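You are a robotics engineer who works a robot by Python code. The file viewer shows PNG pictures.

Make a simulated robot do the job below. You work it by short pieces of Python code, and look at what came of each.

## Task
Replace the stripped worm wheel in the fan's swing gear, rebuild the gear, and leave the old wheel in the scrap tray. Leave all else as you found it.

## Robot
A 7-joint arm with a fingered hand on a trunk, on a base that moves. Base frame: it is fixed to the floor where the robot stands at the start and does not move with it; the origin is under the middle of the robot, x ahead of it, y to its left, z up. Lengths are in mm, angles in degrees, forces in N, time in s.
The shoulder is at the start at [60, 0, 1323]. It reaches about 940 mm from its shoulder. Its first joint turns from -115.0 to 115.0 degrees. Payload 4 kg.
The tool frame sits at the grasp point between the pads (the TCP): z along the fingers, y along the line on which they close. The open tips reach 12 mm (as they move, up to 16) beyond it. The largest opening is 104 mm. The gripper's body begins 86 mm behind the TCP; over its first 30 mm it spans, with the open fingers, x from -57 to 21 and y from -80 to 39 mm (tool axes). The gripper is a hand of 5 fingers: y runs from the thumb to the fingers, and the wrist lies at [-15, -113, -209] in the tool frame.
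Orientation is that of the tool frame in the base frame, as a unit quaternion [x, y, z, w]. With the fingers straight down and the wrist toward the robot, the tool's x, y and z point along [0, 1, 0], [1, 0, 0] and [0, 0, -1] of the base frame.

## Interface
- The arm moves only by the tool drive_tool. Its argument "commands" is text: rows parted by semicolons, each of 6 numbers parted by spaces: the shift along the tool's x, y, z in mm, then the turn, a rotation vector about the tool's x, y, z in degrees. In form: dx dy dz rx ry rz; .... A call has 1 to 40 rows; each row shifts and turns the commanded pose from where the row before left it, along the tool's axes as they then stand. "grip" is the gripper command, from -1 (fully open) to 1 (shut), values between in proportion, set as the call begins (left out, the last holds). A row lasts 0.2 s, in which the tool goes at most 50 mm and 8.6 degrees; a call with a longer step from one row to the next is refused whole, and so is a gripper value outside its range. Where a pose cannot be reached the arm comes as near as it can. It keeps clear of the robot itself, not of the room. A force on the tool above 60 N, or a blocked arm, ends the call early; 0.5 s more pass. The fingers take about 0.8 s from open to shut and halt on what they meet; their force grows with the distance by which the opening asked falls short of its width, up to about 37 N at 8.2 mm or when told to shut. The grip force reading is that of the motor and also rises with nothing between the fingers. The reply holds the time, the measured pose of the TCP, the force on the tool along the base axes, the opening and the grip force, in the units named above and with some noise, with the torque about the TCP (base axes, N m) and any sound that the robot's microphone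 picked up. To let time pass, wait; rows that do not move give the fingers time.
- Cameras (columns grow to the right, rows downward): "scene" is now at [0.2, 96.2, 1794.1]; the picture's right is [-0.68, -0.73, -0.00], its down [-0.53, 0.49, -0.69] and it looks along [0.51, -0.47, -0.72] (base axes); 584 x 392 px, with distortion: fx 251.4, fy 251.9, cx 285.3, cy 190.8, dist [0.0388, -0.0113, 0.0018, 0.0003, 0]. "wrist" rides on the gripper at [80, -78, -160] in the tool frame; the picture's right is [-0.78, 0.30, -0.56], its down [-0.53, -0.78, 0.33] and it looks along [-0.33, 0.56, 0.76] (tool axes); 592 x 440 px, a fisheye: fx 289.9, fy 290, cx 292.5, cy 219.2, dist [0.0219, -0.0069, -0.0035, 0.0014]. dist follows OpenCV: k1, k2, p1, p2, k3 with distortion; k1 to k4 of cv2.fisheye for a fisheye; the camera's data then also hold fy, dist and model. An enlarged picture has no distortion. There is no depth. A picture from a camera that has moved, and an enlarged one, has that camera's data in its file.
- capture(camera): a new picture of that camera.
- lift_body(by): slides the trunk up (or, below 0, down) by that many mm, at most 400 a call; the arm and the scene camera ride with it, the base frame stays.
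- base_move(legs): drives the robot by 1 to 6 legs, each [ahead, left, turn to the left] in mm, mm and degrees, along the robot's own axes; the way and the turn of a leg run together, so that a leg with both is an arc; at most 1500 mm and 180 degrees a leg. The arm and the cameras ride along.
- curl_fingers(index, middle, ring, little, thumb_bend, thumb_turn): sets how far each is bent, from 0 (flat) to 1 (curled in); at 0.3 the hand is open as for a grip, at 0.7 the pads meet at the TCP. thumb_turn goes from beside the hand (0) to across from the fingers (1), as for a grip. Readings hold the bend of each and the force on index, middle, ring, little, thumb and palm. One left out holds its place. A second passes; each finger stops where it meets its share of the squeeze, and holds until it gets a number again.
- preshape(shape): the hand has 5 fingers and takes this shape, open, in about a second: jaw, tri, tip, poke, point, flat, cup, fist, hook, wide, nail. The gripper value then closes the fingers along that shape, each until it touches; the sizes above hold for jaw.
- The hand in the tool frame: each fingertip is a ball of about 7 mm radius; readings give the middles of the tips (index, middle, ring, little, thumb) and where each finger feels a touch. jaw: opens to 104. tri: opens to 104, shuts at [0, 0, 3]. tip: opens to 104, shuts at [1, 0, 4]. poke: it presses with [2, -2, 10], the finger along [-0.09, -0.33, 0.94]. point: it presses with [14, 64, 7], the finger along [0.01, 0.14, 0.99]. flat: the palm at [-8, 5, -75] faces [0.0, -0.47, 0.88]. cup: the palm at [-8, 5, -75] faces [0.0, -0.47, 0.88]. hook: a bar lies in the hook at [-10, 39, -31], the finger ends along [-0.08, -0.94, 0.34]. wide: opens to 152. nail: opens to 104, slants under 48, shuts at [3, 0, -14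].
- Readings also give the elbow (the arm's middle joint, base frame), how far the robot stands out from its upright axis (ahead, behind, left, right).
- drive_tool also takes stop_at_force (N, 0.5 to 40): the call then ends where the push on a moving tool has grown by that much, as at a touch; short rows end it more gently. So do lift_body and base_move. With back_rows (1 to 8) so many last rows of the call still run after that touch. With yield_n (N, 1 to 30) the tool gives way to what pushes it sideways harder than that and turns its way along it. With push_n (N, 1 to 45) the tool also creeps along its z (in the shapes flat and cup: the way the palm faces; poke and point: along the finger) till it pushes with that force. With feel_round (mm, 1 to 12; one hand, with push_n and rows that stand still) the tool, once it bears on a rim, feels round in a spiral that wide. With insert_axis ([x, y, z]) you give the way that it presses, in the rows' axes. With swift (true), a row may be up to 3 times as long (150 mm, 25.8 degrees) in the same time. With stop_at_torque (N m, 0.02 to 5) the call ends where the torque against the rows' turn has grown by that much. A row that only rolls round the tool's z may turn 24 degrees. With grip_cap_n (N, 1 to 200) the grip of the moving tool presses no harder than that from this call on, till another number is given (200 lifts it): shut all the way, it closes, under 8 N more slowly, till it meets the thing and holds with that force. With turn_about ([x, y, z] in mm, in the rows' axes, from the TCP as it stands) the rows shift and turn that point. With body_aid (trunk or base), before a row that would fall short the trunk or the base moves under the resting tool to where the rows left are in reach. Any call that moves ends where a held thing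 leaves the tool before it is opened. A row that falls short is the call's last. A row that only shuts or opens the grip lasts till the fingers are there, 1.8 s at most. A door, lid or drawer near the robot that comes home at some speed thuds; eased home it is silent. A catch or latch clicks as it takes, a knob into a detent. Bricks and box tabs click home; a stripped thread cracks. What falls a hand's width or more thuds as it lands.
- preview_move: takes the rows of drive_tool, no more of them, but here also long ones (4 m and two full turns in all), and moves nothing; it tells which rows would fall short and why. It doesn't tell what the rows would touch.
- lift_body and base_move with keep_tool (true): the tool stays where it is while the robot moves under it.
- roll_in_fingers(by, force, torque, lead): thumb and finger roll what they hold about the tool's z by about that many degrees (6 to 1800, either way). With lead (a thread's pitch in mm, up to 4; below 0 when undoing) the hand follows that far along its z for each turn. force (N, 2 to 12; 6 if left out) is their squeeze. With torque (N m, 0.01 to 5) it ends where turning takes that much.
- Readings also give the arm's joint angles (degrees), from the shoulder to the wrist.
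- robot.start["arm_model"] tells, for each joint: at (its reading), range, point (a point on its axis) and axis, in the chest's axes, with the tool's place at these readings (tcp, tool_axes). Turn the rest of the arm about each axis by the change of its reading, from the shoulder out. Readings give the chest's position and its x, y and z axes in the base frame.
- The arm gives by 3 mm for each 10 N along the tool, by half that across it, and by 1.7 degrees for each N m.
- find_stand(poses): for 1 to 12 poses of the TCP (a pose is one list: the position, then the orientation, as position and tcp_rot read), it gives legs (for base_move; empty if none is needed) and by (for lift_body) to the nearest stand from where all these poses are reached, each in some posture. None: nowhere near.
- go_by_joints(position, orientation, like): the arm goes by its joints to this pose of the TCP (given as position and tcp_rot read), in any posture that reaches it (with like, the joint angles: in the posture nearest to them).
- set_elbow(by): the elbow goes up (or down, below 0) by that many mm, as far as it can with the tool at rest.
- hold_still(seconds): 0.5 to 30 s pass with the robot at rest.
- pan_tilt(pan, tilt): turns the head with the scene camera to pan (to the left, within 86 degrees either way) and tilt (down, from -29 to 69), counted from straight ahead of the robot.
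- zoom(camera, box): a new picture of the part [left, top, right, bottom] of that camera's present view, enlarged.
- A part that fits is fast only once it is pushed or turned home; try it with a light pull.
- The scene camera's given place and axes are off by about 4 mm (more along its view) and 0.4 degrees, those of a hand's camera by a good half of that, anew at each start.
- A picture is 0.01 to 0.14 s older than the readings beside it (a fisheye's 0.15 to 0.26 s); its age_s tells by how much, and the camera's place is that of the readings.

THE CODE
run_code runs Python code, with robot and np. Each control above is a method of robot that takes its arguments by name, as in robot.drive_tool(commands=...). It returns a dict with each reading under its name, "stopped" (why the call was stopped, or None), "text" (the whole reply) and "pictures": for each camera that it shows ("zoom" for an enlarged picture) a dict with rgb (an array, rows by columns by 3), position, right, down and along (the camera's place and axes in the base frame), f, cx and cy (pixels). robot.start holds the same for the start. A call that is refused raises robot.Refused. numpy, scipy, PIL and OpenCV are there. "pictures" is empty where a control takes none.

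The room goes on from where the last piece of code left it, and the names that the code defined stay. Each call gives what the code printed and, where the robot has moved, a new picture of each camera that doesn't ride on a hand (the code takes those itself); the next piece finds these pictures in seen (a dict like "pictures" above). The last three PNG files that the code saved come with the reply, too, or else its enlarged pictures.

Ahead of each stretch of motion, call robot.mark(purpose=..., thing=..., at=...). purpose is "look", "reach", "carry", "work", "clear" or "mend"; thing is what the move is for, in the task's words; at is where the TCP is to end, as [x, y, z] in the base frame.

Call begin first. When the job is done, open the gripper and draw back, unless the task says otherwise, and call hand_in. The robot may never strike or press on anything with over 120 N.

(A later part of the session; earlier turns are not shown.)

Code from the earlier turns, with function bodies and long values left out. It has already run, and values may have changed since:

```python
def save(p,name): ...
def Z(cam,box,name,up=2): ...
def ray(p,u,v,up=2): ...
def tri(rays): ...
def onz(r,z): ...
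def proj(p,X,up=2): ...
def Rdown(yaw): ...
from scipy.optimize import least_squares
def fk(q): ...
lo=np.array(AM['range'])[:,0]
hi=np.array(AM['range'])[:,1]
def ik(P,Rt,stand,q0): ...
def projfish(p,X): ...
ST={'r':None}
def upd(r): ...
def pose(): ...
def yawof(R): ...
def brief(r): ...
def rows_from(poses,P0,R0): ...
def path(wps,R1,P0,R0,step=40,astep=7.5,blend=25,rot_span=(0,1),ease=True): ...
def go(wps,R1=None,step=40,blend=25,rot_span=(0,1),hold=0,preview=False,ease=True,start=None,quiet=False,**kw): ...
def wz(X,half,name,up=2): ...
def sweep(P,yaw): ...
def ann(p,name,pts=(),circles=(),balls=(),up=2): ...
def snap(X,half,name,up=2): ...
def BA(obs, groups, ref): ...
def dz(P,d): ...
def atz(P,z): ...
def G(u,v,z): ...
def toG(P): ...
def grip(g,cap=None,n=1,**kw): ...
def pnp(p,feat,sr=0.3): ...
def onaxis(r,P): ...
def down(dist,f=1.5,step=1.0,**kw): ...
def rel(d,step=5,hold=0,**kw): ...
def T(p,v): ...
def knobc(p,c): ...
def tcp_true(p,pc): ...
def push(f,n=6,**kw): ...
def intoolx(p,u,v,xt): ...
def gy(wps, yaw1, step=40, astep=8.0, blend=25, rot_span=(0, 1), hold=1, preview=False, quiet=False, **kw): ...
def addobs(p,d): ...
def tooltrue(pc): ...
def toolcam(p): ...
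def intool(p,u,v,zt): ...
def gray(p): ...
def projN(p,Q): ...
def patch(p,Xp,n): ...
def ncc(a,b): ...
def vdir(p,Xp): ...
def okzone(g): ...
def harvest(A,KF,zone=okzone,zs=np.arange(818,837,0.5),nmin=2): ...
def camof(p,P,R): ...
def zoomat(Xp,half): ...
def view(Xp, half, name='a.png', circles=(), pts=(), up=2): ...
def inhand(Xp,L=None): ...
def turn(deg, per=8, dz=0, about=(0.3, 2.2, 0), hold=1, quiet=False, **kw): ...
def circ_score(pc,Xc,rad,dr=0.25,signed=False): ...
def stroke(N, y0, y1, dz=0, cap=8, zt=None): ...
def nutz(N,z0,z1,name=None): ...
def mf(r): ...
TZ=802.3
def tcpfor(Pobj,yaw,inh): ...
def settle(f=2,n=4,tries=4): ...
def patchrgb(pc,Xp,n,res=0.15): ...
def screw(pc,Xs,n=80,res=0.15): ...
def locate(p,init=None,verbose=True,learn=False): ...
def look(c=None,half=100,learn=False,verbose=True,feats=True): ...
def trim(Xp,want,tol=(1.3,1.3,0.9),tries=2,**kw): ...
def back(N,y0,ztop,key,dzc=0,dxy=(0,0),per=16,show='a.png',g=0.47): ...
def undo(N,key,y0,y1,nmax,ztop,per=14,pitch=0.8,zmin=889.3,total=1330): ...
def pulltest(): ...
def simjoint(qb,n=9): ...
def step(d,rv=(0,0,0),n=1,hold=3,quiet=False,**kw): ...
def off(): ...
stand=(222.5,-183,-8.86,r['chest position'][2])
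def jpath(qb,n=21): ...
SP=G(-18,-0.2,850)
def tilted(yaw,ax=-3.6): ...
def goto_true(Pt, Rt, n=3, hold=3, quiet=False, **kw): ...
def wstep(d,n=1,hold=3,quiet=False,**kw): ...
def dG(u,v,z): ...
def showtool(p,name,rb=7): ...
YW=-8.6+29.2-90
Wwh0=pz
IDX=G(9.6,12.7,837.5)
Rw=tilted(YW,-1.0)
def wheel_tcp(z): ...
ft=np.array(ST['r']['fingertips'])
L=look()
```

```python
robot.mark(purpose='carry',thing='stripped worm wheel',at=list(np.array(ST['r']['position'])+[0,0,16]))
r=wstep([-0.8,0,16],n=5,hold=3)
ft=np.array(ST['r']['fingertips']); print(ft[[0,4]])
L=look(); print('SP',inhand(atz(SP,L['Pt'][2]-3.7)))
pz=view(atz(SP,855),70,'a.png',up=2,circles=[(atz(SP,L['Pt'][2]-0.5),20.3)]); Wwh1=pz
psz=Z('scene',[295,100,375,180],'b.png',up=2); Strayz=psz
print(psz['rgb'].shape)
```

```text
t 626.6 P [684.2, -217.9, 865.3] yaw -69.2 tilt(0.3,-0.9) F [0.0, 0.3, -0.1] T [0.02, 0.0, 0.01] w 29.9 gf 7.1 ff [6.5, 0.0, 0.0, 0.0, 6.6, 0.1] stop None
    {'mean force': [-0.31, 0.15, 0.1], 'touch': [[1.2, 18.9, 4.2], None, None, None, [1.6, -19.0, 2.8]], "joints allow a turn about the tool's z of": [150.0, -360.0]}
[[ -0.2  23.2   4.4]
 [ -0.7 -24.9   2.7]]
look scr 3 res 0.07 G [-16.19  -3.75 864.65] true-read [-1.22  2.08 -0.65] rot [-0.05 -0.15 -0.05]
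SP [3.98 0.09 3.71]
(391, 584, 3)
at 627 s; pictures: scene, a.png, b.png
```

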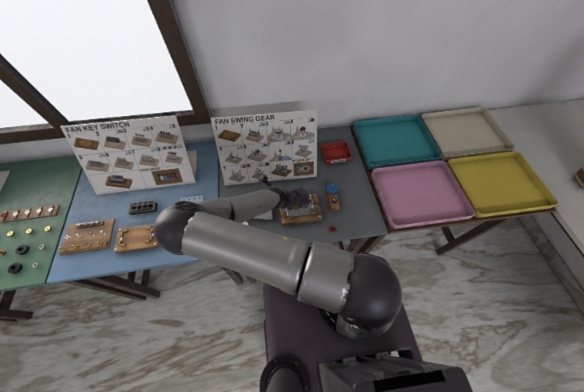

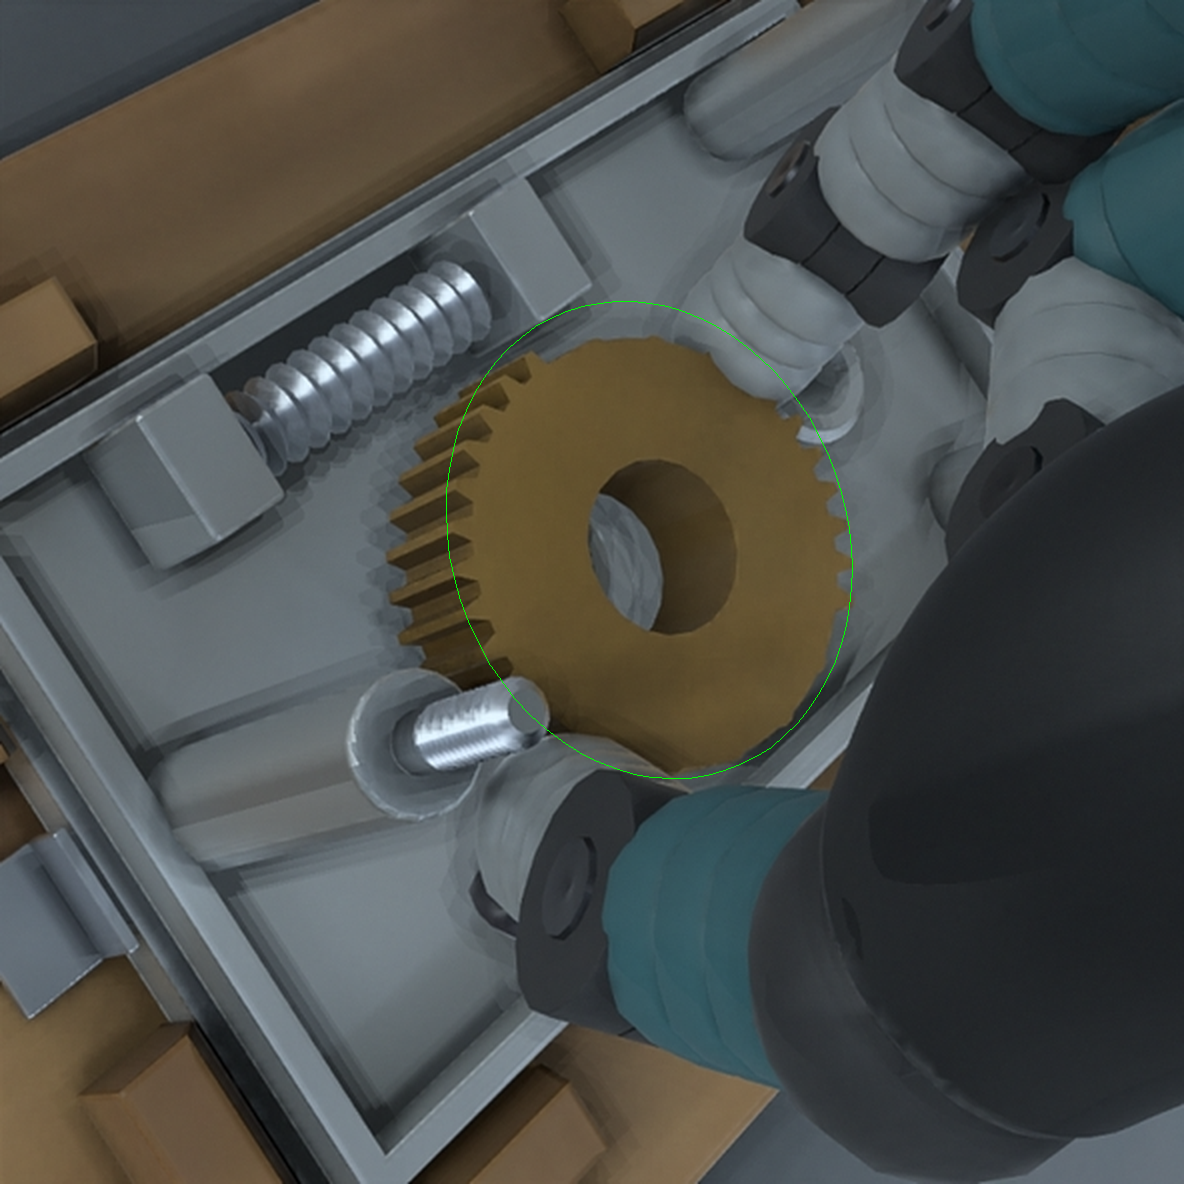

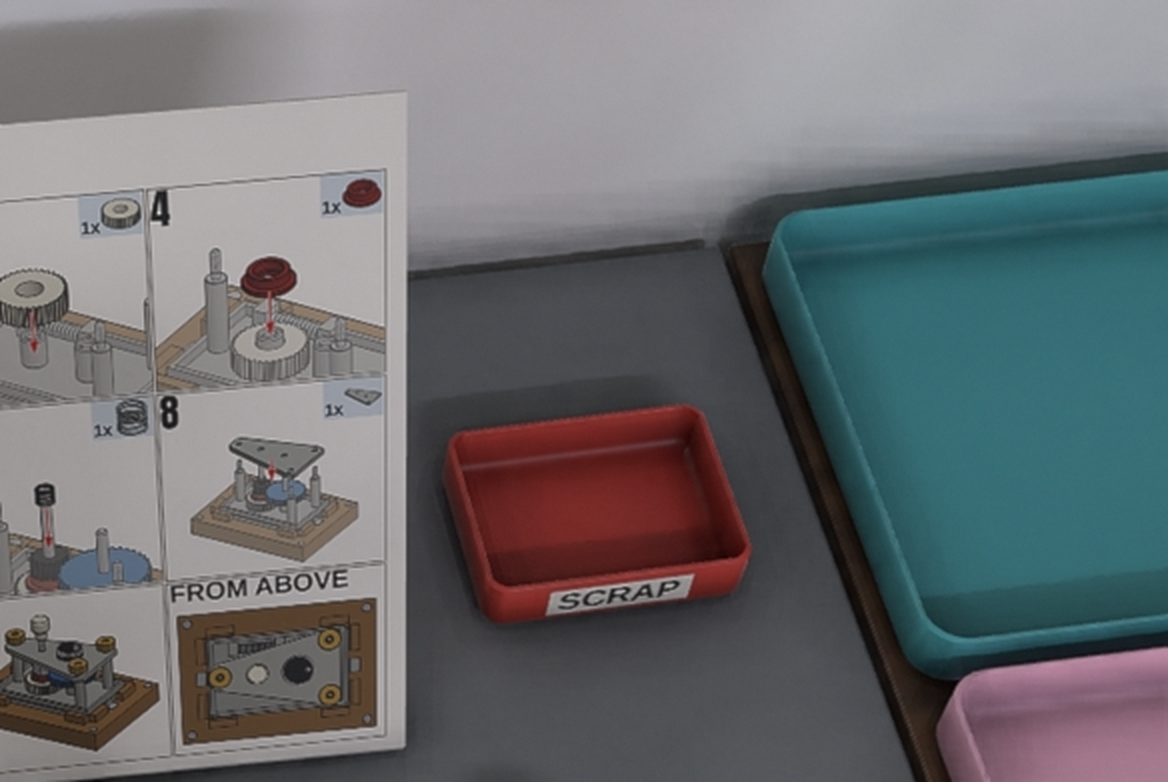

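```python
fb=onz(ray(psz,620,607),TZ); print('front bottom',toG(fb)); zr=onaxis(ray(psz,622,577),fb); print(zr)
for z in (835,840):
    print(z,[toG(onz(ray(psz,*uv),z)).round(0).tolist() for uv in [(487,593),(752,561),(702,403),(445,434)]])
cb=onz(ray(psz,405,747),TZ); print('card bottom right',toG(cb))
for z in (950,1000,1050): print('card top right',toG(onz(ray(psz,406,91),z)))
```

```text
front bottom [230.7  219.68 802.3 ]
(np.float64(824.759546212209), np.float64(3.2637018496213703))
835 [[159.0, 214.0, 835.0], [287.0, 214.0, 835.0], [290.0, 313.0, 835.0], [160.0, 311.0, 835.0]]
840 [[157.0, 210.0, 840.0], [285.0, 211.0, 840.0], [288.0, 309.0, 840.0], [158.0, 307.0, 840.0]]
card bottom right [110.58 155.08 802.3 ]
card top right [151.53 425.32 950.  ]
card top right [ 134.64  371.82 1000.  ]
card top right [ 117.74  318.32 1050.  ]
at 627 s; pictures: none, as the robot has not moved
```

```python
TR=G(228,266,0)
P,R=pose()
for yw in (-20,0,15):
    wps=[atz(P,925),G(150,90,925),atz(TR,880),atz(TR,820)]
    print(yw); gy(wps,yw,ax=-1,rot_span=(0.12,0.85),blend=45,preview=True)
print(lo,hi,stand)
q=np.array(ST['r']['joint angles'])
for yw in (-20,0,15):
    print(yw); sweep(atz(TR,820),yw)
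```

```text
-20
17 every row is in reach
fingertips at the last pose, as now bent (base frame): [[935.0, -504.0, 816.0], [907.0, -503.0, 878.0], [899.0, -518.0, 886.0], [895.0, -529.0, 890.0], [890.0, -488.0, 816.0]]
0
17 every row is in reach
fingertips at the last pose, as now bent (base frame): [[936.0, -497.0, 816.0], [909.0, -504.0, 877.0], [907.0, -521.0, 885.0], [907.0, -533.0, 889.0], [888.0, -496.0, 816.0]]
15
20 every row is in reach
fingertips at the last pose, as now bent (base frame): [[935.0, -491.0, 816.0], [911.0, -505.0, 878.0], [914.0, -522.0, 886.0], [917.0, -534.0, 890.0], [889.0, -503.0, 816.0]]
[-112.  -18. -147.    2. -164. -115. -172.] [112. 155. 147. 152. 164. 115. 172.] (222.5, -183, -8.86, 1327.4)
-20
   [  1. 108. -60.  38. -66. -29. 123.] margin 36.0 [ 609. -250. 1218.]
   [  1. 108. -60.  38. 114.  29. -57.] margin 36.0 [ 609. -250. 1218.]
   [  6. 103. -40.  38.  97.  22. -62.] margin 36.0 [ 611. -279. 1250.]
   [  6. 103. -40.  38. -83. -22. 118.] margin 36.0 [ 611. -279. 1250.]
   [  12.   99.  -20.   38. -106.  -15.  120.] margin 36.0 [ 604. -317. 1272.]
   [ 12.  99. -20.  38.  74.  15. -60.] margin 36.0 [ 604. -317. 1272.]
   [  20.   98.    0.   38. -146.   -9.  140.] margin 18.0 [ 587. -356. 1279.]
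   [ 20.  98.   0.  38.  34.   9. -40.] margin 36.0 [ 587. -356. 1279.]
   [  27.   99.   20.   38.  147.   -9. -174.] margin -2.0 [ 563. -392. 1272.]
   [ 27.  99.  20.  38. -33.   9.   6.] margin 36.0 [ 563. -392. 1272.]
   [  33.  103.   40.   38.  106.  -15. -153.] margin 19.0 [ 536. -419. 1250.]
   [ 33. 103.  40.  38. -74.  15.  27.] margin 36.0 [ 536. -419. 1250.]
   [  38.  108.   60.   38.   83.  -22. -152.] margin 20.0 [ 510. -433. 1218.]
   [ 38. 108.  60.  38. -97.  22.  28.] margin 36.0 [ 510. -433. 1218.]
0
   [  9. 110. -60.  28. -64. -40. 104.] margin 26.0 [ 595. -294. 1210.]
   [  9. 110. -60.  28. 116.  40. -76.] margin 26.0 [ 595. -294. 1210.]
   [ 13. 106. -40.  28. -84. -35. 102.] margin 26.0 [ 595. -316. 1234.]
   [ 13. 106. -40.  28.  96.  35. -78.] margin 26.0 [ 595. -316. 1234.]
   [  18.  103.  -20.   28. -105.  -30.  103.] margin 26.0 [ 587. -343. 1249.]
   [ 18. 103. -20.  28.  75.  30. -78.] margin 26.0 [ 587. -343. 1250.]
   [  23.  102.    0.   28. -131.  -25.  108.] margin 26.0 [ 573. -371. 1255.]
   [ 23. 102.   0.  28.  49.  25. -72.] margin 26.0 [ 573. -371. 1255.]
   [ 28. 103.  20.  28.  17.  22. -61.] margin 26.0 [ 554. -397. 1250.]
   [  28.  103.   20.   28. -163.  -22.  119.] margin 1.0 [ 554. -397. 1250.]
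   [ 33. 106.  40.  28. -17.  22. -47.] margin 26.0 [ 533. -416. 1234.]
   [ 33. 106.  40.  28. 163. -22. 133.] margin 1.0 [ 533. -416. 1234.]
   [ 37. 110.  60.  28. 132. -25. 144.] margin 26.0 [ 513. -426. 1210.]
   [ 36. 110.  60.  28. -48.  25. -36.] margin 26.0 [ 513. -426. 1210.]
15
   [ 22. 114. -60.   7. -76. -46. 103.] margin 5.0 [ 558. -354. 1187.]
   [ 22. 114. -60.   7. 104.  46. -77.] margin 5.0 [ 558. -354. 1187.]
   [ 22. 113. -40.   7. -96. -45. 103.] margin 5.0 [ 558. -359. 1192.]
   [ 22. 113. -40.   7.  84.  45. -77.] margin 5.0 [ 558. -359. 1192.]
   [  23.  112.  -20.    7. -117.  -44.  104.] margin 5.0 [ 556. -365. 1196.]
   [ 23. 112. -20.   7.  63.  44. -76.] margin 5.0 [ 556. -365. 1196.]
   [  25.  112.    0.    7. -138.  -43.  105.] margin 5.0 [ 552. -371. 1197.]
   [ 25. 112.   0.   7.  42.  43. -75.] margin 5.0 [ 552. -371. 1197.]
   [ 26. 112.  20.   7.  20.  42. -74.] margin 5.0 [ 548. -377. 1196.]
   [  26.  112.   20.    7. -160.  -42.  106.] margin 4.0 [ 548. -377. 1196.]
   [ 27. 113.  40.   7.  -2.  42. -72.] margin 5.0 [ 543. -381. 1192.]
   [ 27. 113.  40.   7. 178. -42. 108.] margin -14.0 [ 543. -381. 1192.]
   [ 28. 114.  60.   7. -23.  42. -70.] margin 5.0 [ 538. -383. 1187.]
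   [ 28. 114.  60.   7. 157. -42. 110.] margin 5.0 [ 538. -383. 1187.]
at 627 s; pictures: scene
```

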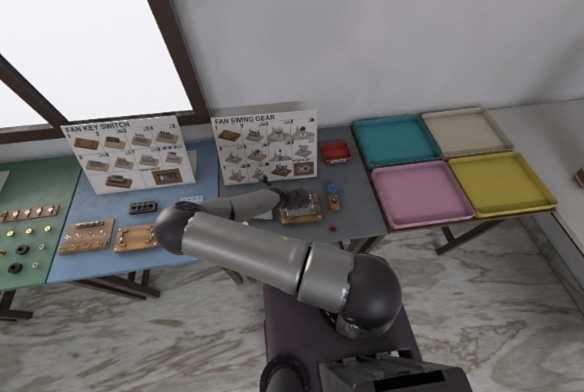

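```python
TR=G(233,266,0)
P,R=pose()
wps=[atz(P,925),G(140,80,925),atz(TR,885),atz(TR,848)]
robot.mark(purpose='carry',thing='stripped worm wheel',at=list(atz(TR,817)))
r=gy(wps,-15,ax=-1,rot_span=(0.12,0.8),blend=45,hold=3,step=36)
print(r['joint angles'],r['elbow'])
P,R=pose(); pz=zoomat(P+[0,0,-30],110); pz['c']=camof(pz,P,R); ann(pz['c'],'a.png',circles=[(atz(P,805),20.3)]); Wtr=pz
```

```text
t 631.4 P [912.2, -502.0, 848.8] yaw -15.1 tilt(0.9,-0.0) F [-0.8, 0.1, -0.1] T [-0.02, -0.02, -0.01] w 31.4 gf 7.1 ff [7.2, 0.0, 0.0, 0.1, 7.0, 0.0] stop None
    {'mean force': [-0.13, -0.05, -0.41], 'touch': [[0.9, 18.1, 3.7], None, None, None, [1.0, -19.0, 2.0]], "joints allow a turn about the tool's z of": [70.0, -40.0]}
[32.2, 94.6, 28.0, 44.6, -40.5, 9.6, 1.6] [544.9, -419.6, 1292.5]
at 631 s; pictures: scene, a.png
```

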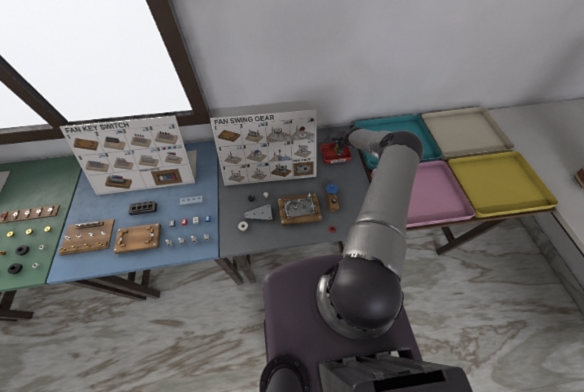

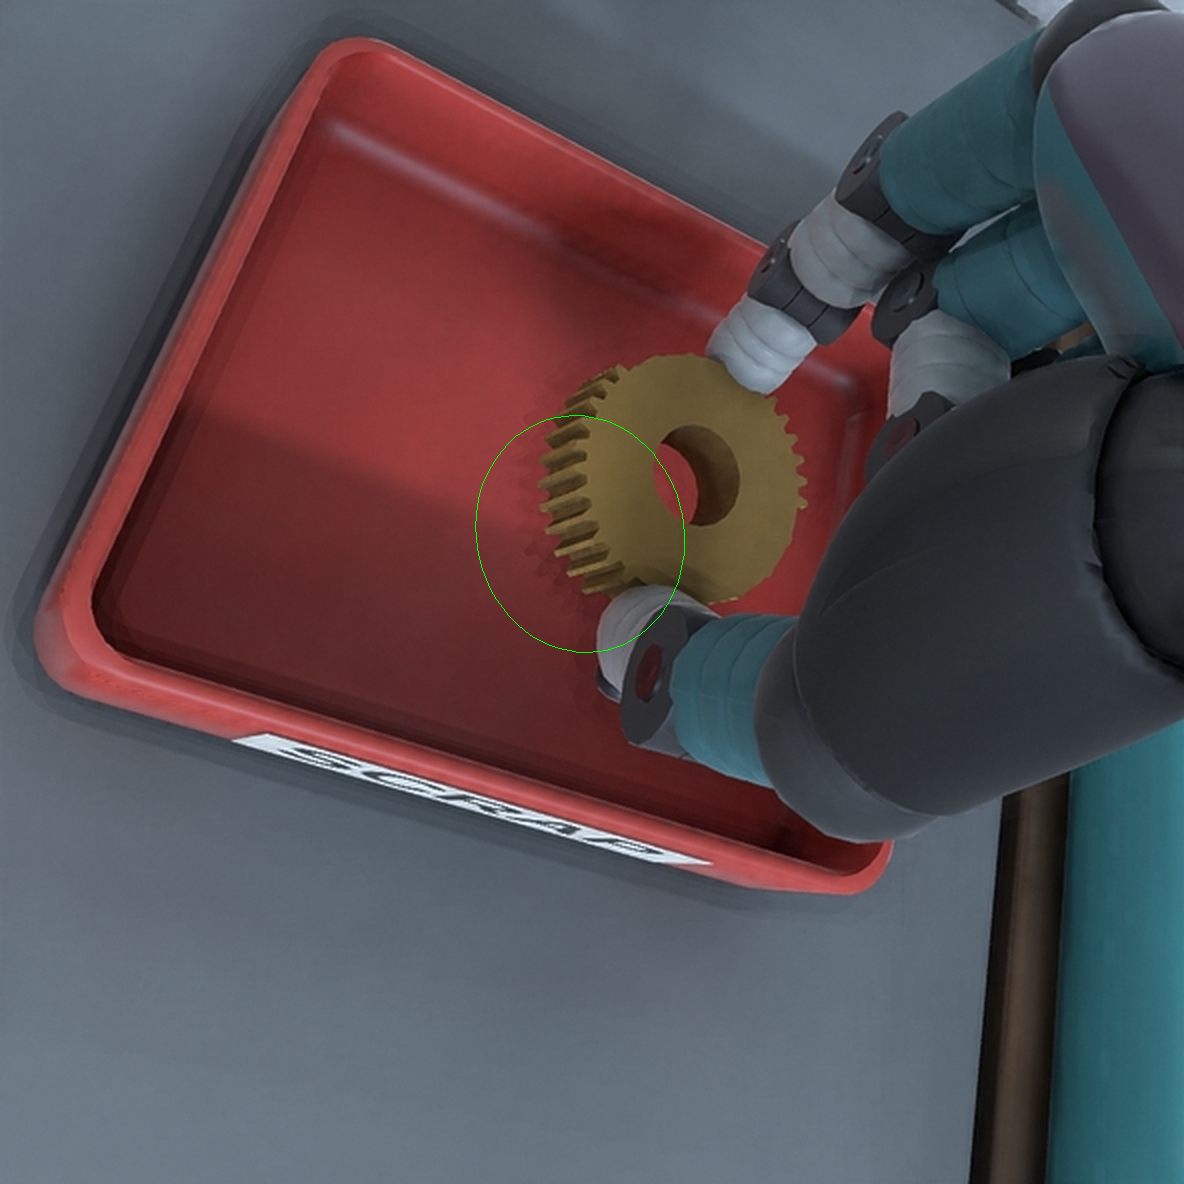

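```python
c=Wtr['c']
for z in (825,830,835):
    print(z,[toG(onz(ray(c,*uv),z)).round(0).tolist() for uv in [(120,665),(800,868),(400,55),(750,245),(90,590),(320,75),(890,850)]])
x,e=tri([ray(c,232,741),ray(psz,546,615)]); print(toG(x),e)
x,e=tri([ray(c,345,45),ray(psz,452,437)]); print(toG(x),e)
print(toG(pose()[0]))
```

```text
825 [[168.0, 220.0, 825.0], [275.0, 221.0, 825.0], [169.0, 321.0, 825.0], [241.0, 321.0, 825.0], [161.0, 227.0, 825.0], [159.0, 310.0, 825.0], [292.0, 228.0, 825.0]]
830 [[167.0, 220.0, 830.0], [271.0, 221.0, 830.0], [168.0, 318.0, 830.0], [238.0, 318.0, 830.0], [161.0, 227.0, 830.0], [159.0, 307.0, 830.0], [288.0, 227.0, 830.0]]
835 [[167.0, 219.0, 835.0], [268.0, 220.0, 835.0], [168.0, 314.0, 835.0], [236.0, 314.0, 835.0], [160.0, 226.0, 835.0], [158.0, 304.0, 835.0], [284.0, 226.0, 835.0]]
[190.64 217.41 806.36] [1.96, 1.96]
[159.42 303.1  844.4 ] [1.5, 1.5]
[232.82 265.4  848.8 ]
at 631 s; pictures: none, as the robot has not moved
```

```python
P,R=pose()
r=go([P+dG(-2,3,-10),P+dG(-2,3,-28)],R,step=6,stop_at_force=3)
r=push(2,n=6)
P,R=pose(); pz=zoomat(P,110); pz['c']=camof(pz,P,R); ann(pz['c'],'a.png',up=1)
```

```text
t 633.2 P [914.2, -500.4, 818.3] yaw -15.1 tilt(0.9,-0.0) F [-0.4, 0.6, 0.5] T [0.04, -0.01, -0.01] w 32.3 gf 7.3 ff [7.0, 0.1, 0.0, 0.1, 6.9, 0.1] stop None
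    {'touch': [[0.9, 18.1, 4.0], None, None, None, [2.2, -20.3, 2.7]], "joints allow a turn about the tool's z of": [0.0, 0.0]}
t 634.6 P [914.7, -501.2, 816.8] yaw -15.1 tilt(0.8,0.1) F [-0.7, -0.1, 3.4] T [0.02, 0.03, -0.03] w 31.9 gf 6.9 ff [7.1, 0.0, 0.0, 0.0, 7.1, 0.0] stop None
    {'mean force': [0.01, 0.16, 0.85], 'touch': [[1.5, 18.5, 3.5], None, None, None, [2.0, -20.3, 3.2]], "joints allow a turn about the tool's z of": [0.0, 0.0]}
at 635 s; pictures: scene, a.png
```

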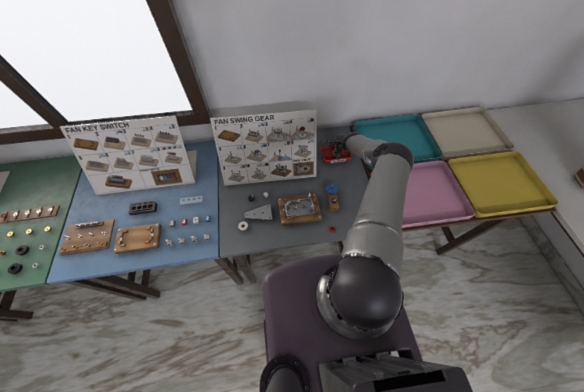

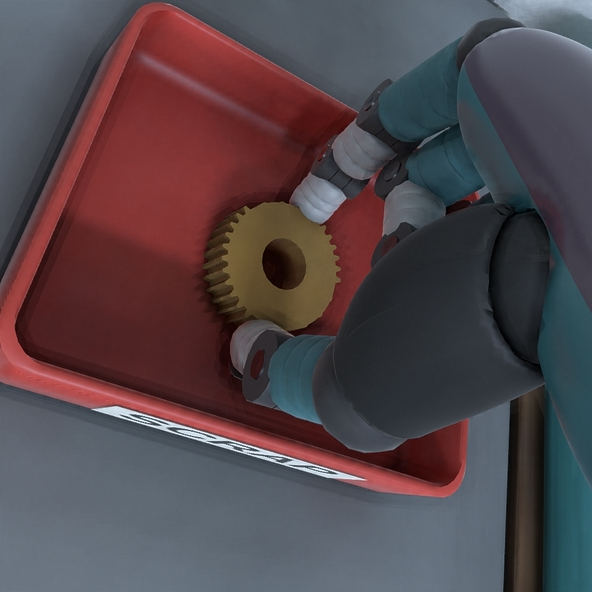

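```python
robot.mark(purpose='clear',thing='stripped worm wheel',at=ST['r']['position'])
r=upd(robot.drive_tool(commands='0 0 -1 0 0 0; 0 0 0 0 0 0',grip=0.13)); brief(r)
NW=G(-241.6,-40.2,813.3)
P,R=pose(); Ph=tcpfor(atz(NW,858),-80,(2.5,-1))
wps=[atz(P,885),G(170,90,935),G(-150,-30,935),Ph]
gy(wps,-80,ax=-1,rot_span=(0.25,0.9),blend=50,preview=True)
pz=zoomat(P,110); pz['c']=camof(pz,P,R); ann(pz['c'],'a.png',up=1)
sweep(Ph,-80)
```

```text
t 636.2 P [914.7, -501.6, 816.7] yaw -15.1 tilt(0.9,-0.0) F [0.1, -0.6, 0.5] T [-0.01, 0.02, 0.01] w 46.1 gf 0.1 ff [0.0, 0.0, 0.0, 0.0, 0.1, 0.0] stop None
    {"joints allow a turn about the tool's z of": [0.0, 0.0]}
24 every row is in reach
fingertips at the last pose, as now bent (base frame): [[684.0, -17.0, 852.0], [670.0, 16.0, 903.0], [652.0, 16.0, 911.0], [641.0, 15.0, 917.0], [673.0, 43.0, 852.0]]
   [-88. 103. -60.  78.  54.  57. 100.] margin 24.0 [ 346.  144. 1250.]
   [ -88.  103.  -60.   78. -126.  -57.  -80.] margin 24.0 [ 346.  144. 1250.]
   [-77.  90. -40.  78.  22.  46. 117.] margin 35.0 [ 412.  134. 1329.]
   [ -77.   90.  -40.   78. -158.  -46.  -63.] margin 6.0 [ 412.  134. 1329.]
   [-64.  82. -20.  78. 168. -45. -42.] margin -4.0 [ 481.   93. 1376.]
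   [-64.  82. -20.  78. -12.  45. 138.] margin 34.0 [ 481.   93. 1376.]
   [-50.  80.   0.  78. 139. -52. -25.] margin 25.0 [ 543.   33. 1391.]
   [-50.  80.   0.  78. -41.  52. 155.] margin 17.0 [ 542.   34. 1391.]
   [-35.  82.  20.  78. 115. -63. -15.] margin 49.0 [ 592.  -36. 1376.]
   [-35.  82.  20.  78. -65.  63. 165.] margin 7.0 [ 592.  -36. 1376.]
   [-22.  90.  40.  78.  95. -78. -10.] margin 37.0 [ 622. -111. 1329.]
   [-22.  90.  40.  78. -85.  78. 170.] margin 2.0 [ 622. -111. 1329.]
   [-11. 103.  60.  78.  74. -95. -12.] margin 20.0 [ 623. -177. 1250.]
   [ -11.  103.   60.   78. -106.   95.  168.] margin 4.0 [ 623. -177. 1251.]
at 636 s; pictures: scene, a.png
```

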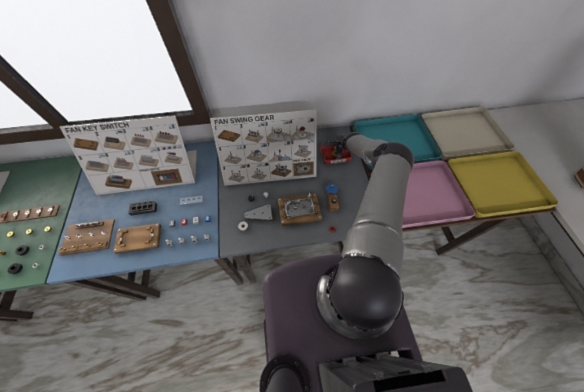

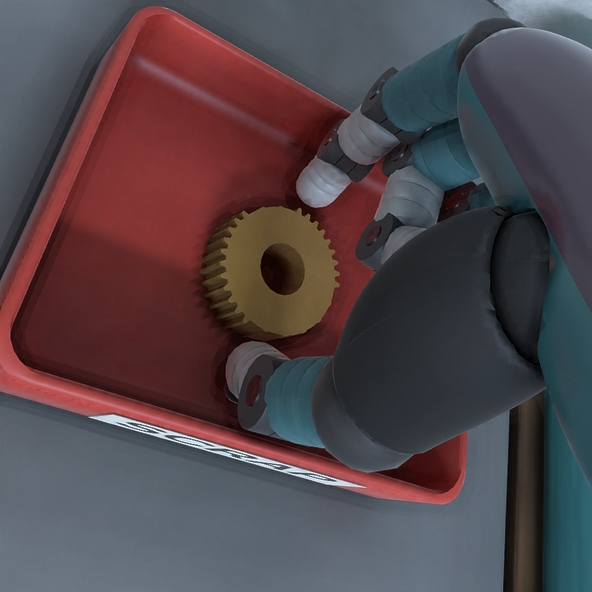

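```python
robot.mark(purpose='reach',thing='new worm wheel',at=list(Ph))
r=gy(wps,-80,ax=-1,rot_span=(0.25,0.9),blend=50,hold=3)
print(r['joint angles'],r['elbow'],r['fingertips'])
L=look()
pz=view(NW,60,'a.png',up=2,circles=[(NW,20.3),(NW,7.2)]); Wn0=pz
```

```text
t 642.5 P [677.4, 14.0, 856.8] yaw -80.0 tilt(0.2,-1.5) F [0.8, 0.3, 0.1] T [0.0, 0.0, 0.01] w 46.1 gf 0.1 ff [0.0, 0.0, 0.1, 0.0, 0.0, 0.1] stop None
    {'mean force': [-0.19, 0.04, 0.16], "joints allow a turn about the tool's z of": [90.0, -360.0]}
[-90.0, 104.9, -63.5, 78.0, 56.3, 60.2, 99.3] [332.0, 142.2, 1230.1] [[-0.6, 29.9, 3.8], [-8.7, -4.2, -46.9], [-24.8, -7.4, -55.2], [-36.4, -8.5, -61.3], [-0.5, -30.6, 2.9]]
locate failed 0 1
look scr 0 res None G [-242.63  -43.36  856.8 ] true-read [0. 0. 0.] rot [0. 0. 0.]
at 643 s; pictures: scene, a.png
```

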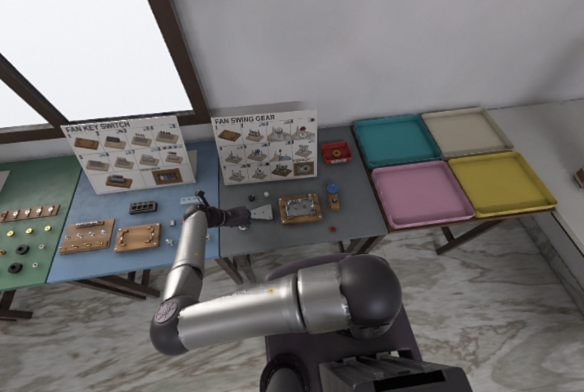

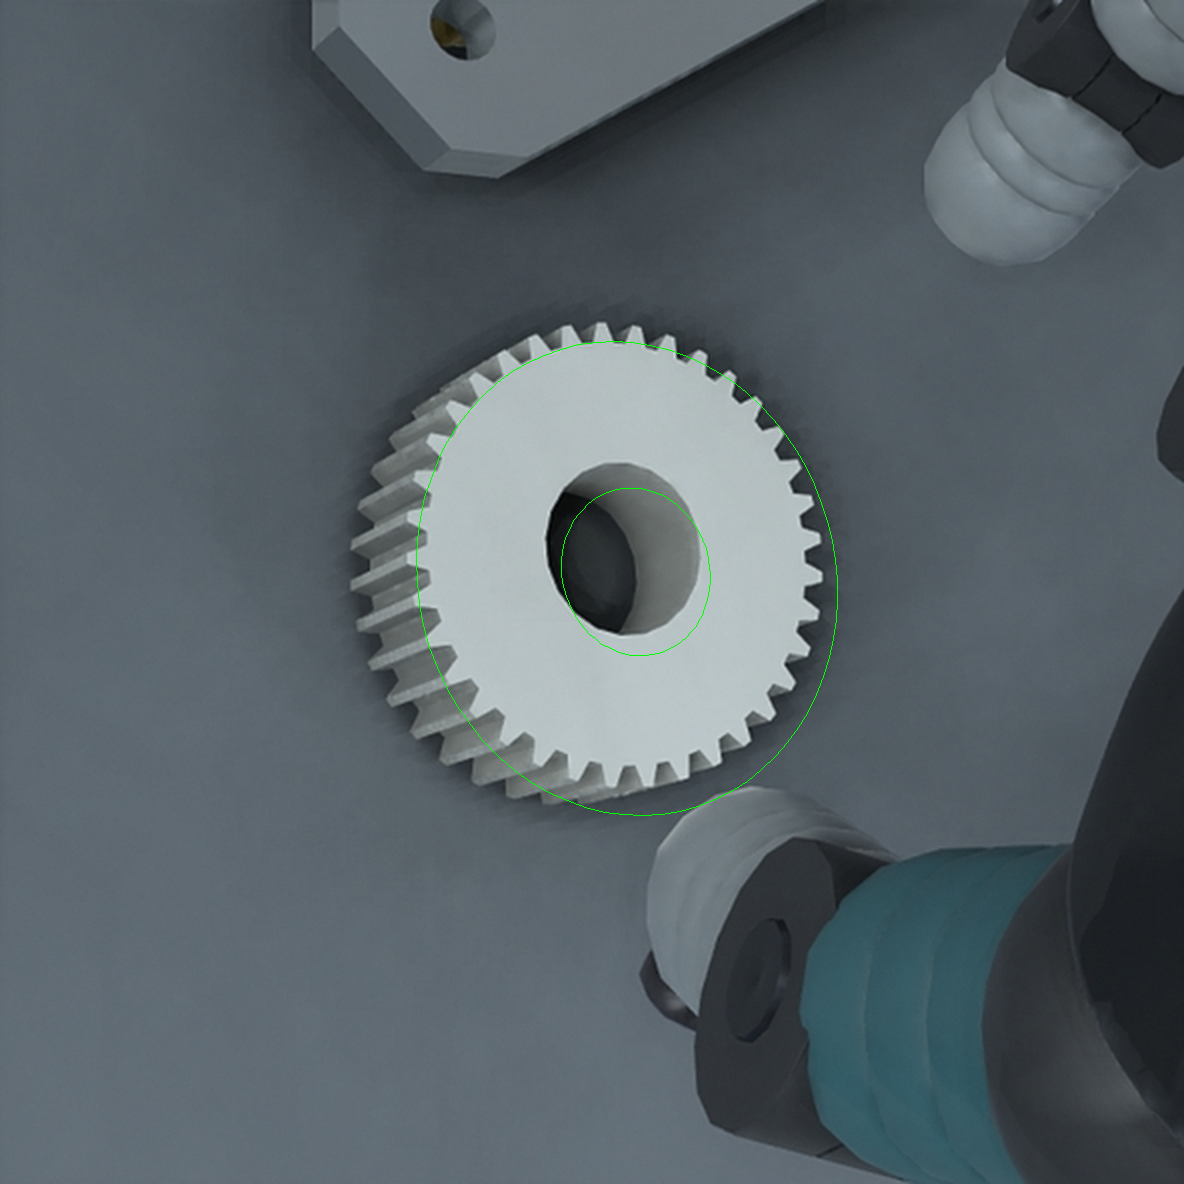

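```python
def fitcirc(c,pts,z=None,rad=None,x0=None):
    rs=[ray(c,*p) for p in pts]
    z0=z if z is not None else x0
    Q=np.array([onz(r,z0) for r in rs]); m=Q.mean(0); r0=np.linalg.norm(Q[:,:2]-m[:2],axis=1).mean()
    def f(x):
        zz=z if z is not None else x[2]; rr=rad if rad is not None else x[2]
        Q=np.array([onz(r,zz) for r in rs]); return np.linalg.norm(Q[:,:2]-x[:2],axis=1)-rr
    s=least_squares(f,[m[0],m[1],z0 if z is None else r0]); x=s.x
    return (np.array([x[0],x[1],z if z is not None else x[2]]), rad if rad is not None else x[2], np.abs(s.fun).max())
tips=[(602,322),(637,326),(672,336),(704,351),(735,373),(761,399),(784,429),(801,462),(814,499),(821,538),(822,576),(818,615),(809,652),(794,686),(773,716),(748,742),(717,763),(684,778),(648,786),(610,786),(408,560),(408,518),(414,479),(428,441),(447,406),(471,377),(501,353),(533,336),(567,326)]
old=[(693,342),(722,360),(750,381),(772,410),(792,441),(807,475),(818,514),(823,552),(820,592),(398,545),(401,508),(411,468),(424,433),(443,400),(468,374),(497,356)]
C,rr,e=fitcirc(Wwh0['c'],old,z=840); print('old',toG(C),rr,e)
for z in (811,812,813,814):
    C,rr,e=fitcirc(Wn0['c'],tips,z=z); print(toG(C),rr,e,inhand(C))
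bot=[(351,546),(351,586),(357,627),(368,665),(386,701),(411,735),(440,762),(473,783),(507,797),(543,803),(358,507),(372,470),(389,438)]
for z in (800,801,802,803):
    C,rr,e=fitcirc(Wn0['c'],bot,z=z); print('bot',toG(C),rr,e)
```

```text
old [-18.09  -0.19 840.  ] 20.10461441232487 0.24727993503276835
[-239.69  -38.54  811.  ] 20.213967945047266 0.152138202614438 [ 3.65  3.13 45.9 ]
[-240.21  -38.31  812.  ] 20.114838854601906 0.15139211936573105 [ 4.04  2.73 44.89]
[-240.73  -38.08  813.  ] 20.015709763673698 0.15064603449181746 [ 4.42  2.34 43.87]
[-241.25  -37.85  814.  ] 19.916580673042333 0.14989995061799277 [ 4.8   1.95 42.86]
bot [-240.55  -38.24  800.  ] 20.034373039460082 0.0932091834916342
bot [-241.04  -38.02  801.  ] 19.94115330876228 0.09277548460785212
bot [-241.53  -37.8   802.  ] 19.847933587063434 0.09234178194520481
bot [-242.01  -37.59  803.  ] 19.754713857813048 0.09190808246866666
at 643 s; pictures: none, as the robot has not moved
```

```python
NWr=G(-240.4,-38.2,812.3)
Rn=tilted(-80,-1); Pn=NWr-Rn.apply([2.4,-0.7,1.2])
robot.mark(purpose='reach',thing='new worm wheel',at=list(Pn))
P,R=pose()
r=go([Pn+[0,0,14],Pn],Rn,step=12,hold=3,grip=0.05)
P,R=pose(); pz=zoomat(P,60); pz['c']=camof(pz,P,R); ann(pz['c'],'a.png',circles=[(NWr,20.05)]); Wn1=pz
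print(r['fingertips'])
```

```text
t 644.2 P [679.4, 7.2, 812.6] yaw -80.0 tilt(-0.0,-0.9) F [0.0, 0.0, 0.0] T [0.01, -0.02, -0.01] w 48.8 gf 0.1 ff [0.0, 0.1, 0.0, 0.1, 0.1, 0.0] stop None
    {'mean force': [-0.27, 0.09, -0.11], "joints allow a turn about the tool's z of": [10.0, -360.0]}
[[0.1, 31.9, 3.9], [-8.7, -4.2, -46.9], [-24.8, -7.4, -55.2], [-36.4, -8.5, -61.3], [0.1, -32.1, 3.1]]
at 644 s; pictures: scene, a.png
```

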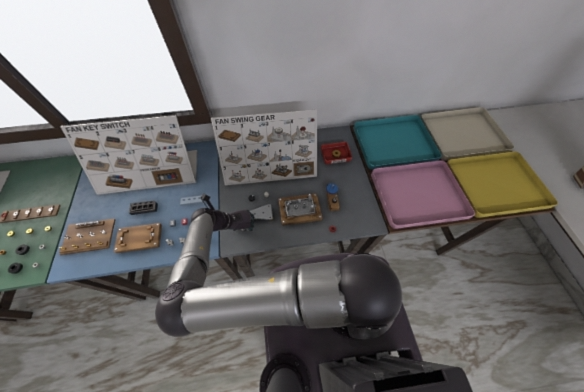

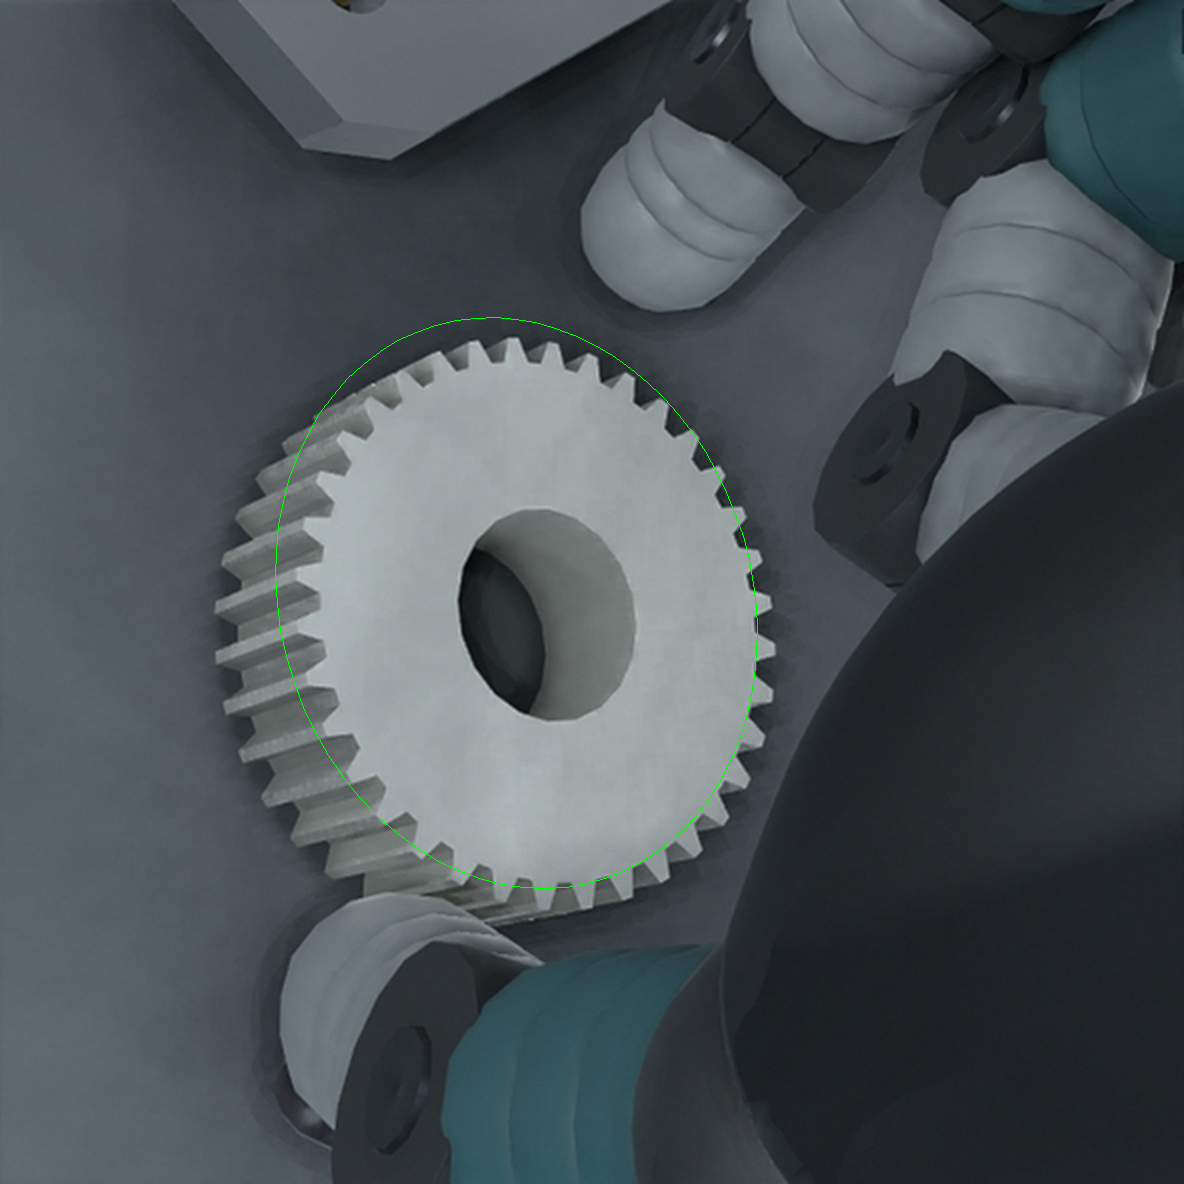

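```python
tips=[(513,338),(554,343),(594,355),(631,375),(665,402),(697,434),(723,470),(745,511),(760,554),(770,602),(775,649),(772,696),(764,740),(749,782),(727,821),(699,854),(666,880),(629,899),(588,908),(545,908),(502,900),(297,576),(297,629),(303,524),(316,478),(338,436),(365,401),(398,372),(436,352),(474,340),(308,690)]
P,R=pose(); c=toolcam(Wn1)
C,rr,e=fitcirc(Wn1['c'],tips,rad=20.05,x0=812); print(toG(C),e,R.inv().apply(C-P))
```

```text
[-240.57  -40.11  812.63] 0.10638410242071927 [ 1.64 -4.06 -0.1 ]
at 644 s; pictures: none, as the robot has not moved
```

```python
r=step([-0.8,-3.3,-0.3],n=2,hold=1)
robot.mark(purpose='work',thing='new worm wheel',at=ST['r']['position'])
r=upd(robot.drive_tool(commands='0 0 0 0 0 0',grip=1,grip_cap_n=7))
r=step([0,0,0],hold=2); print(r['fingertips'])
P,R=pose(); pz=zoomat(P,60); pz['c']=camof(pz,P,R); ann(pz['c'],'a.png',circles=[(P+R.apply([2.4,-0.7,0.3]),20.05)]); Wn2=pz
```

```text
t 645.1 P [678.8, 10.5, 811.7] yaw -80.0 tilt(-0.0,-0.9) F [0.3, -0.4, -0.1] T [0.0, 0.01, 0.0] w 48.8 gf 0.0 ff [0.0, 0.0, 0.0, 0.0, 0.0, 0.1] stop None
    {"joints allow a turn about the tool's z of": [10.0, -360.0]}
t 647.6 P [678.8, 10.6, 811.9] yaw -80.0 tilt(-0.0,-0.9) F [-0.3, -0.3, 0.5] T [-0.06, 0.01, -0.01] w 33.6 gf 7.1 ff [6.5, 0.0, 0.0, 0.0, 6.4, 0.0] stop None
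    {'mean force': [-0.05, 0.23, 0.02], 'touch': [[-0.2, 17.3, 4.4], None, None, None, [1.8, -20.4, 2.6]], "joints allow a turn about the tool's z of": [10.0, -360.0]}
[[1.2, 23.0, 3.9], [-8.1, -2.1, -59.1], [-24.7, -5.4, -64.6], [-37.0, -5.9, -70.0], [-0.6, -24.5, 2.7]]
at 648 s; pictures: scene, a.png
```

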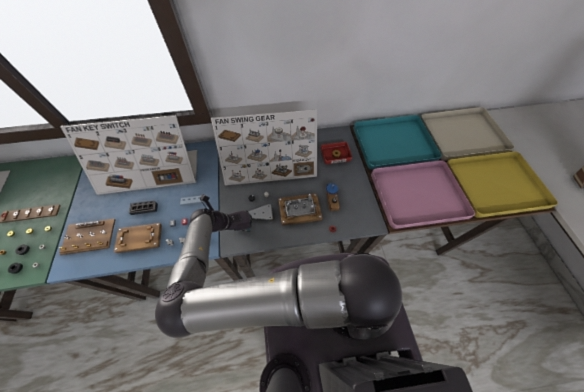

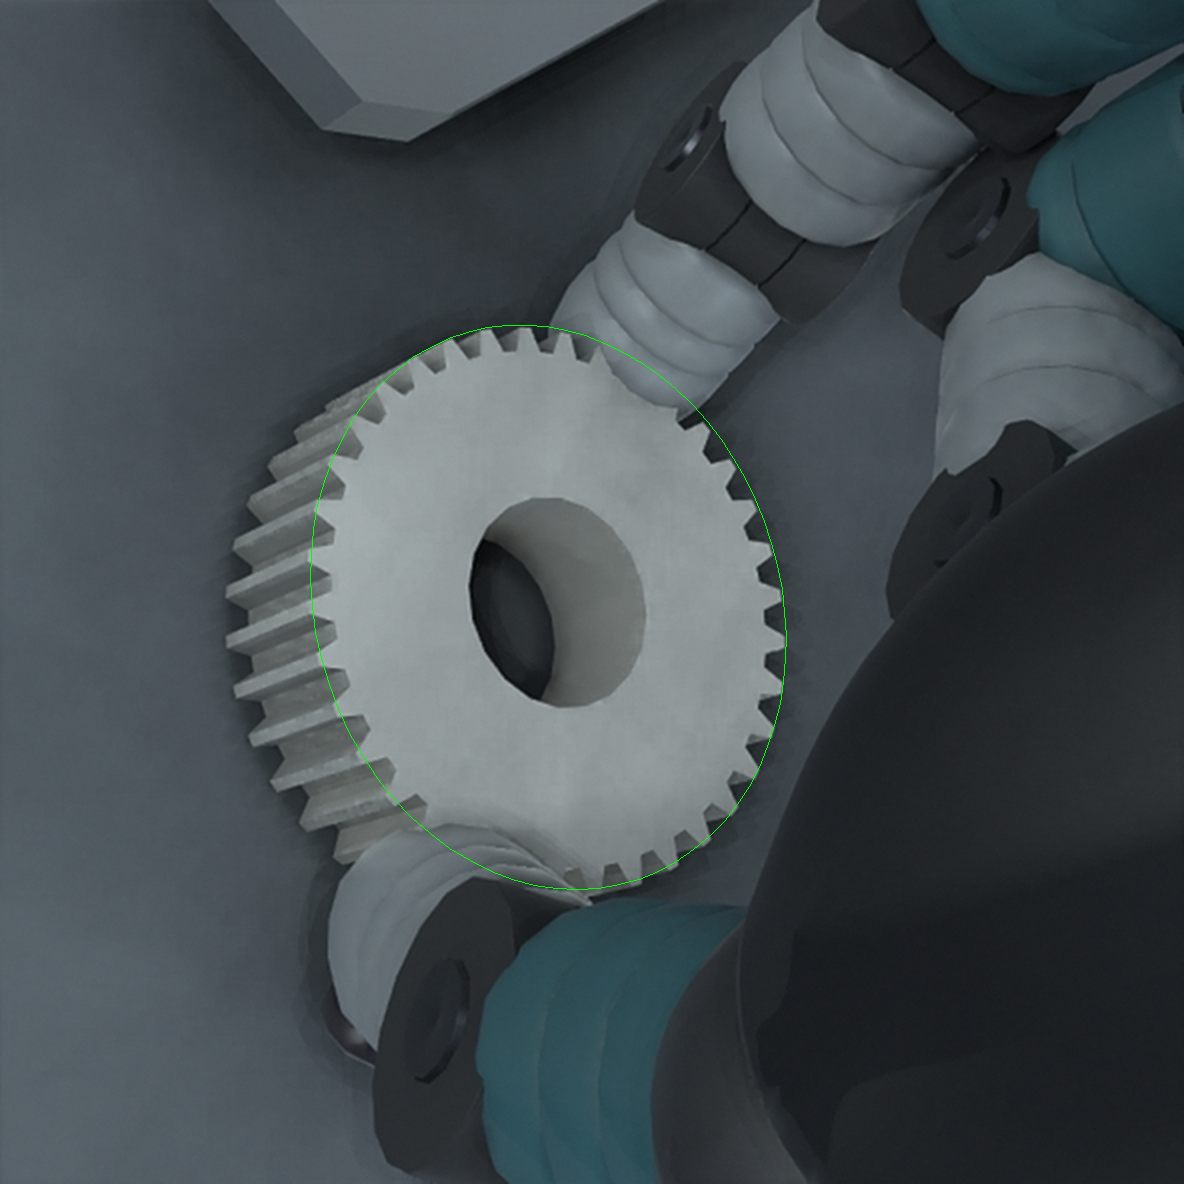

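```python
P,R=pose()
Ph=atz(SP,868)-Rw.apply([2.5,-0.9,0.3])+[0.8,-0.8,0]
robot.mark(purpose='carry',thing='new worm wheel',at=list(atz(Ph,841)))
r=gy([atz(P,915),atz(Ph,915),atz(Ph,868)],YW,ax=-1,blend=28,hold=3,step=32,rot_span=(0.1,0.8))
print(r['joint angles'],r['fingertips'])
L=look(); print('SP',inhand(atz(SP,L['Pt'][2]-0.3)))
pz=view(atz(SP,860),60,'a.png',up=2,circles=[(L['Pt']+L['Rt'].apply([2.5,-0.9,0.3]),20.05)]); Wn3=pz
```

```text
t 651.5 P [685.7, -216.7, 867.7] yaw -69.5 tilt(0.5,-1.1) F [0.3, -0.7, -1.2] T [0.01, -0.02, -0.02] w 31.1 gf 6.8 ff [6.7, 0.1, 0.1, 0.0, 6.5, 0.0] stop None
    {'mean force': [0.19, 0.0, -0.44], 'touch': [[-0.3, 18.2, 3.4], None, None, None, [-0.2, -19.3, 2.9]], "joints allow a turn about the tool's z of": [150.0, -360.0]}
[-63.2, 89.6, -44.3, 104.0, 58.2, 12.3, 56.1] [[-0.4, 23.5, 4.4], [-8.1, -2.1, -59.1], [-25.6, -4.5, -65.9], [-36.7, -4.8, -71.3], [-1.3, -24.5, 3.6]]
look scr 3 res 0.04 G [-16.08  -1.87 867.2 ] true-read [-0.89  0.5  -0.5 ] rot [-0.06 -0.08  0.11]
SP [ 2.4  -0.87  0.29]
at 652 s; pictures: scene, a.png
```

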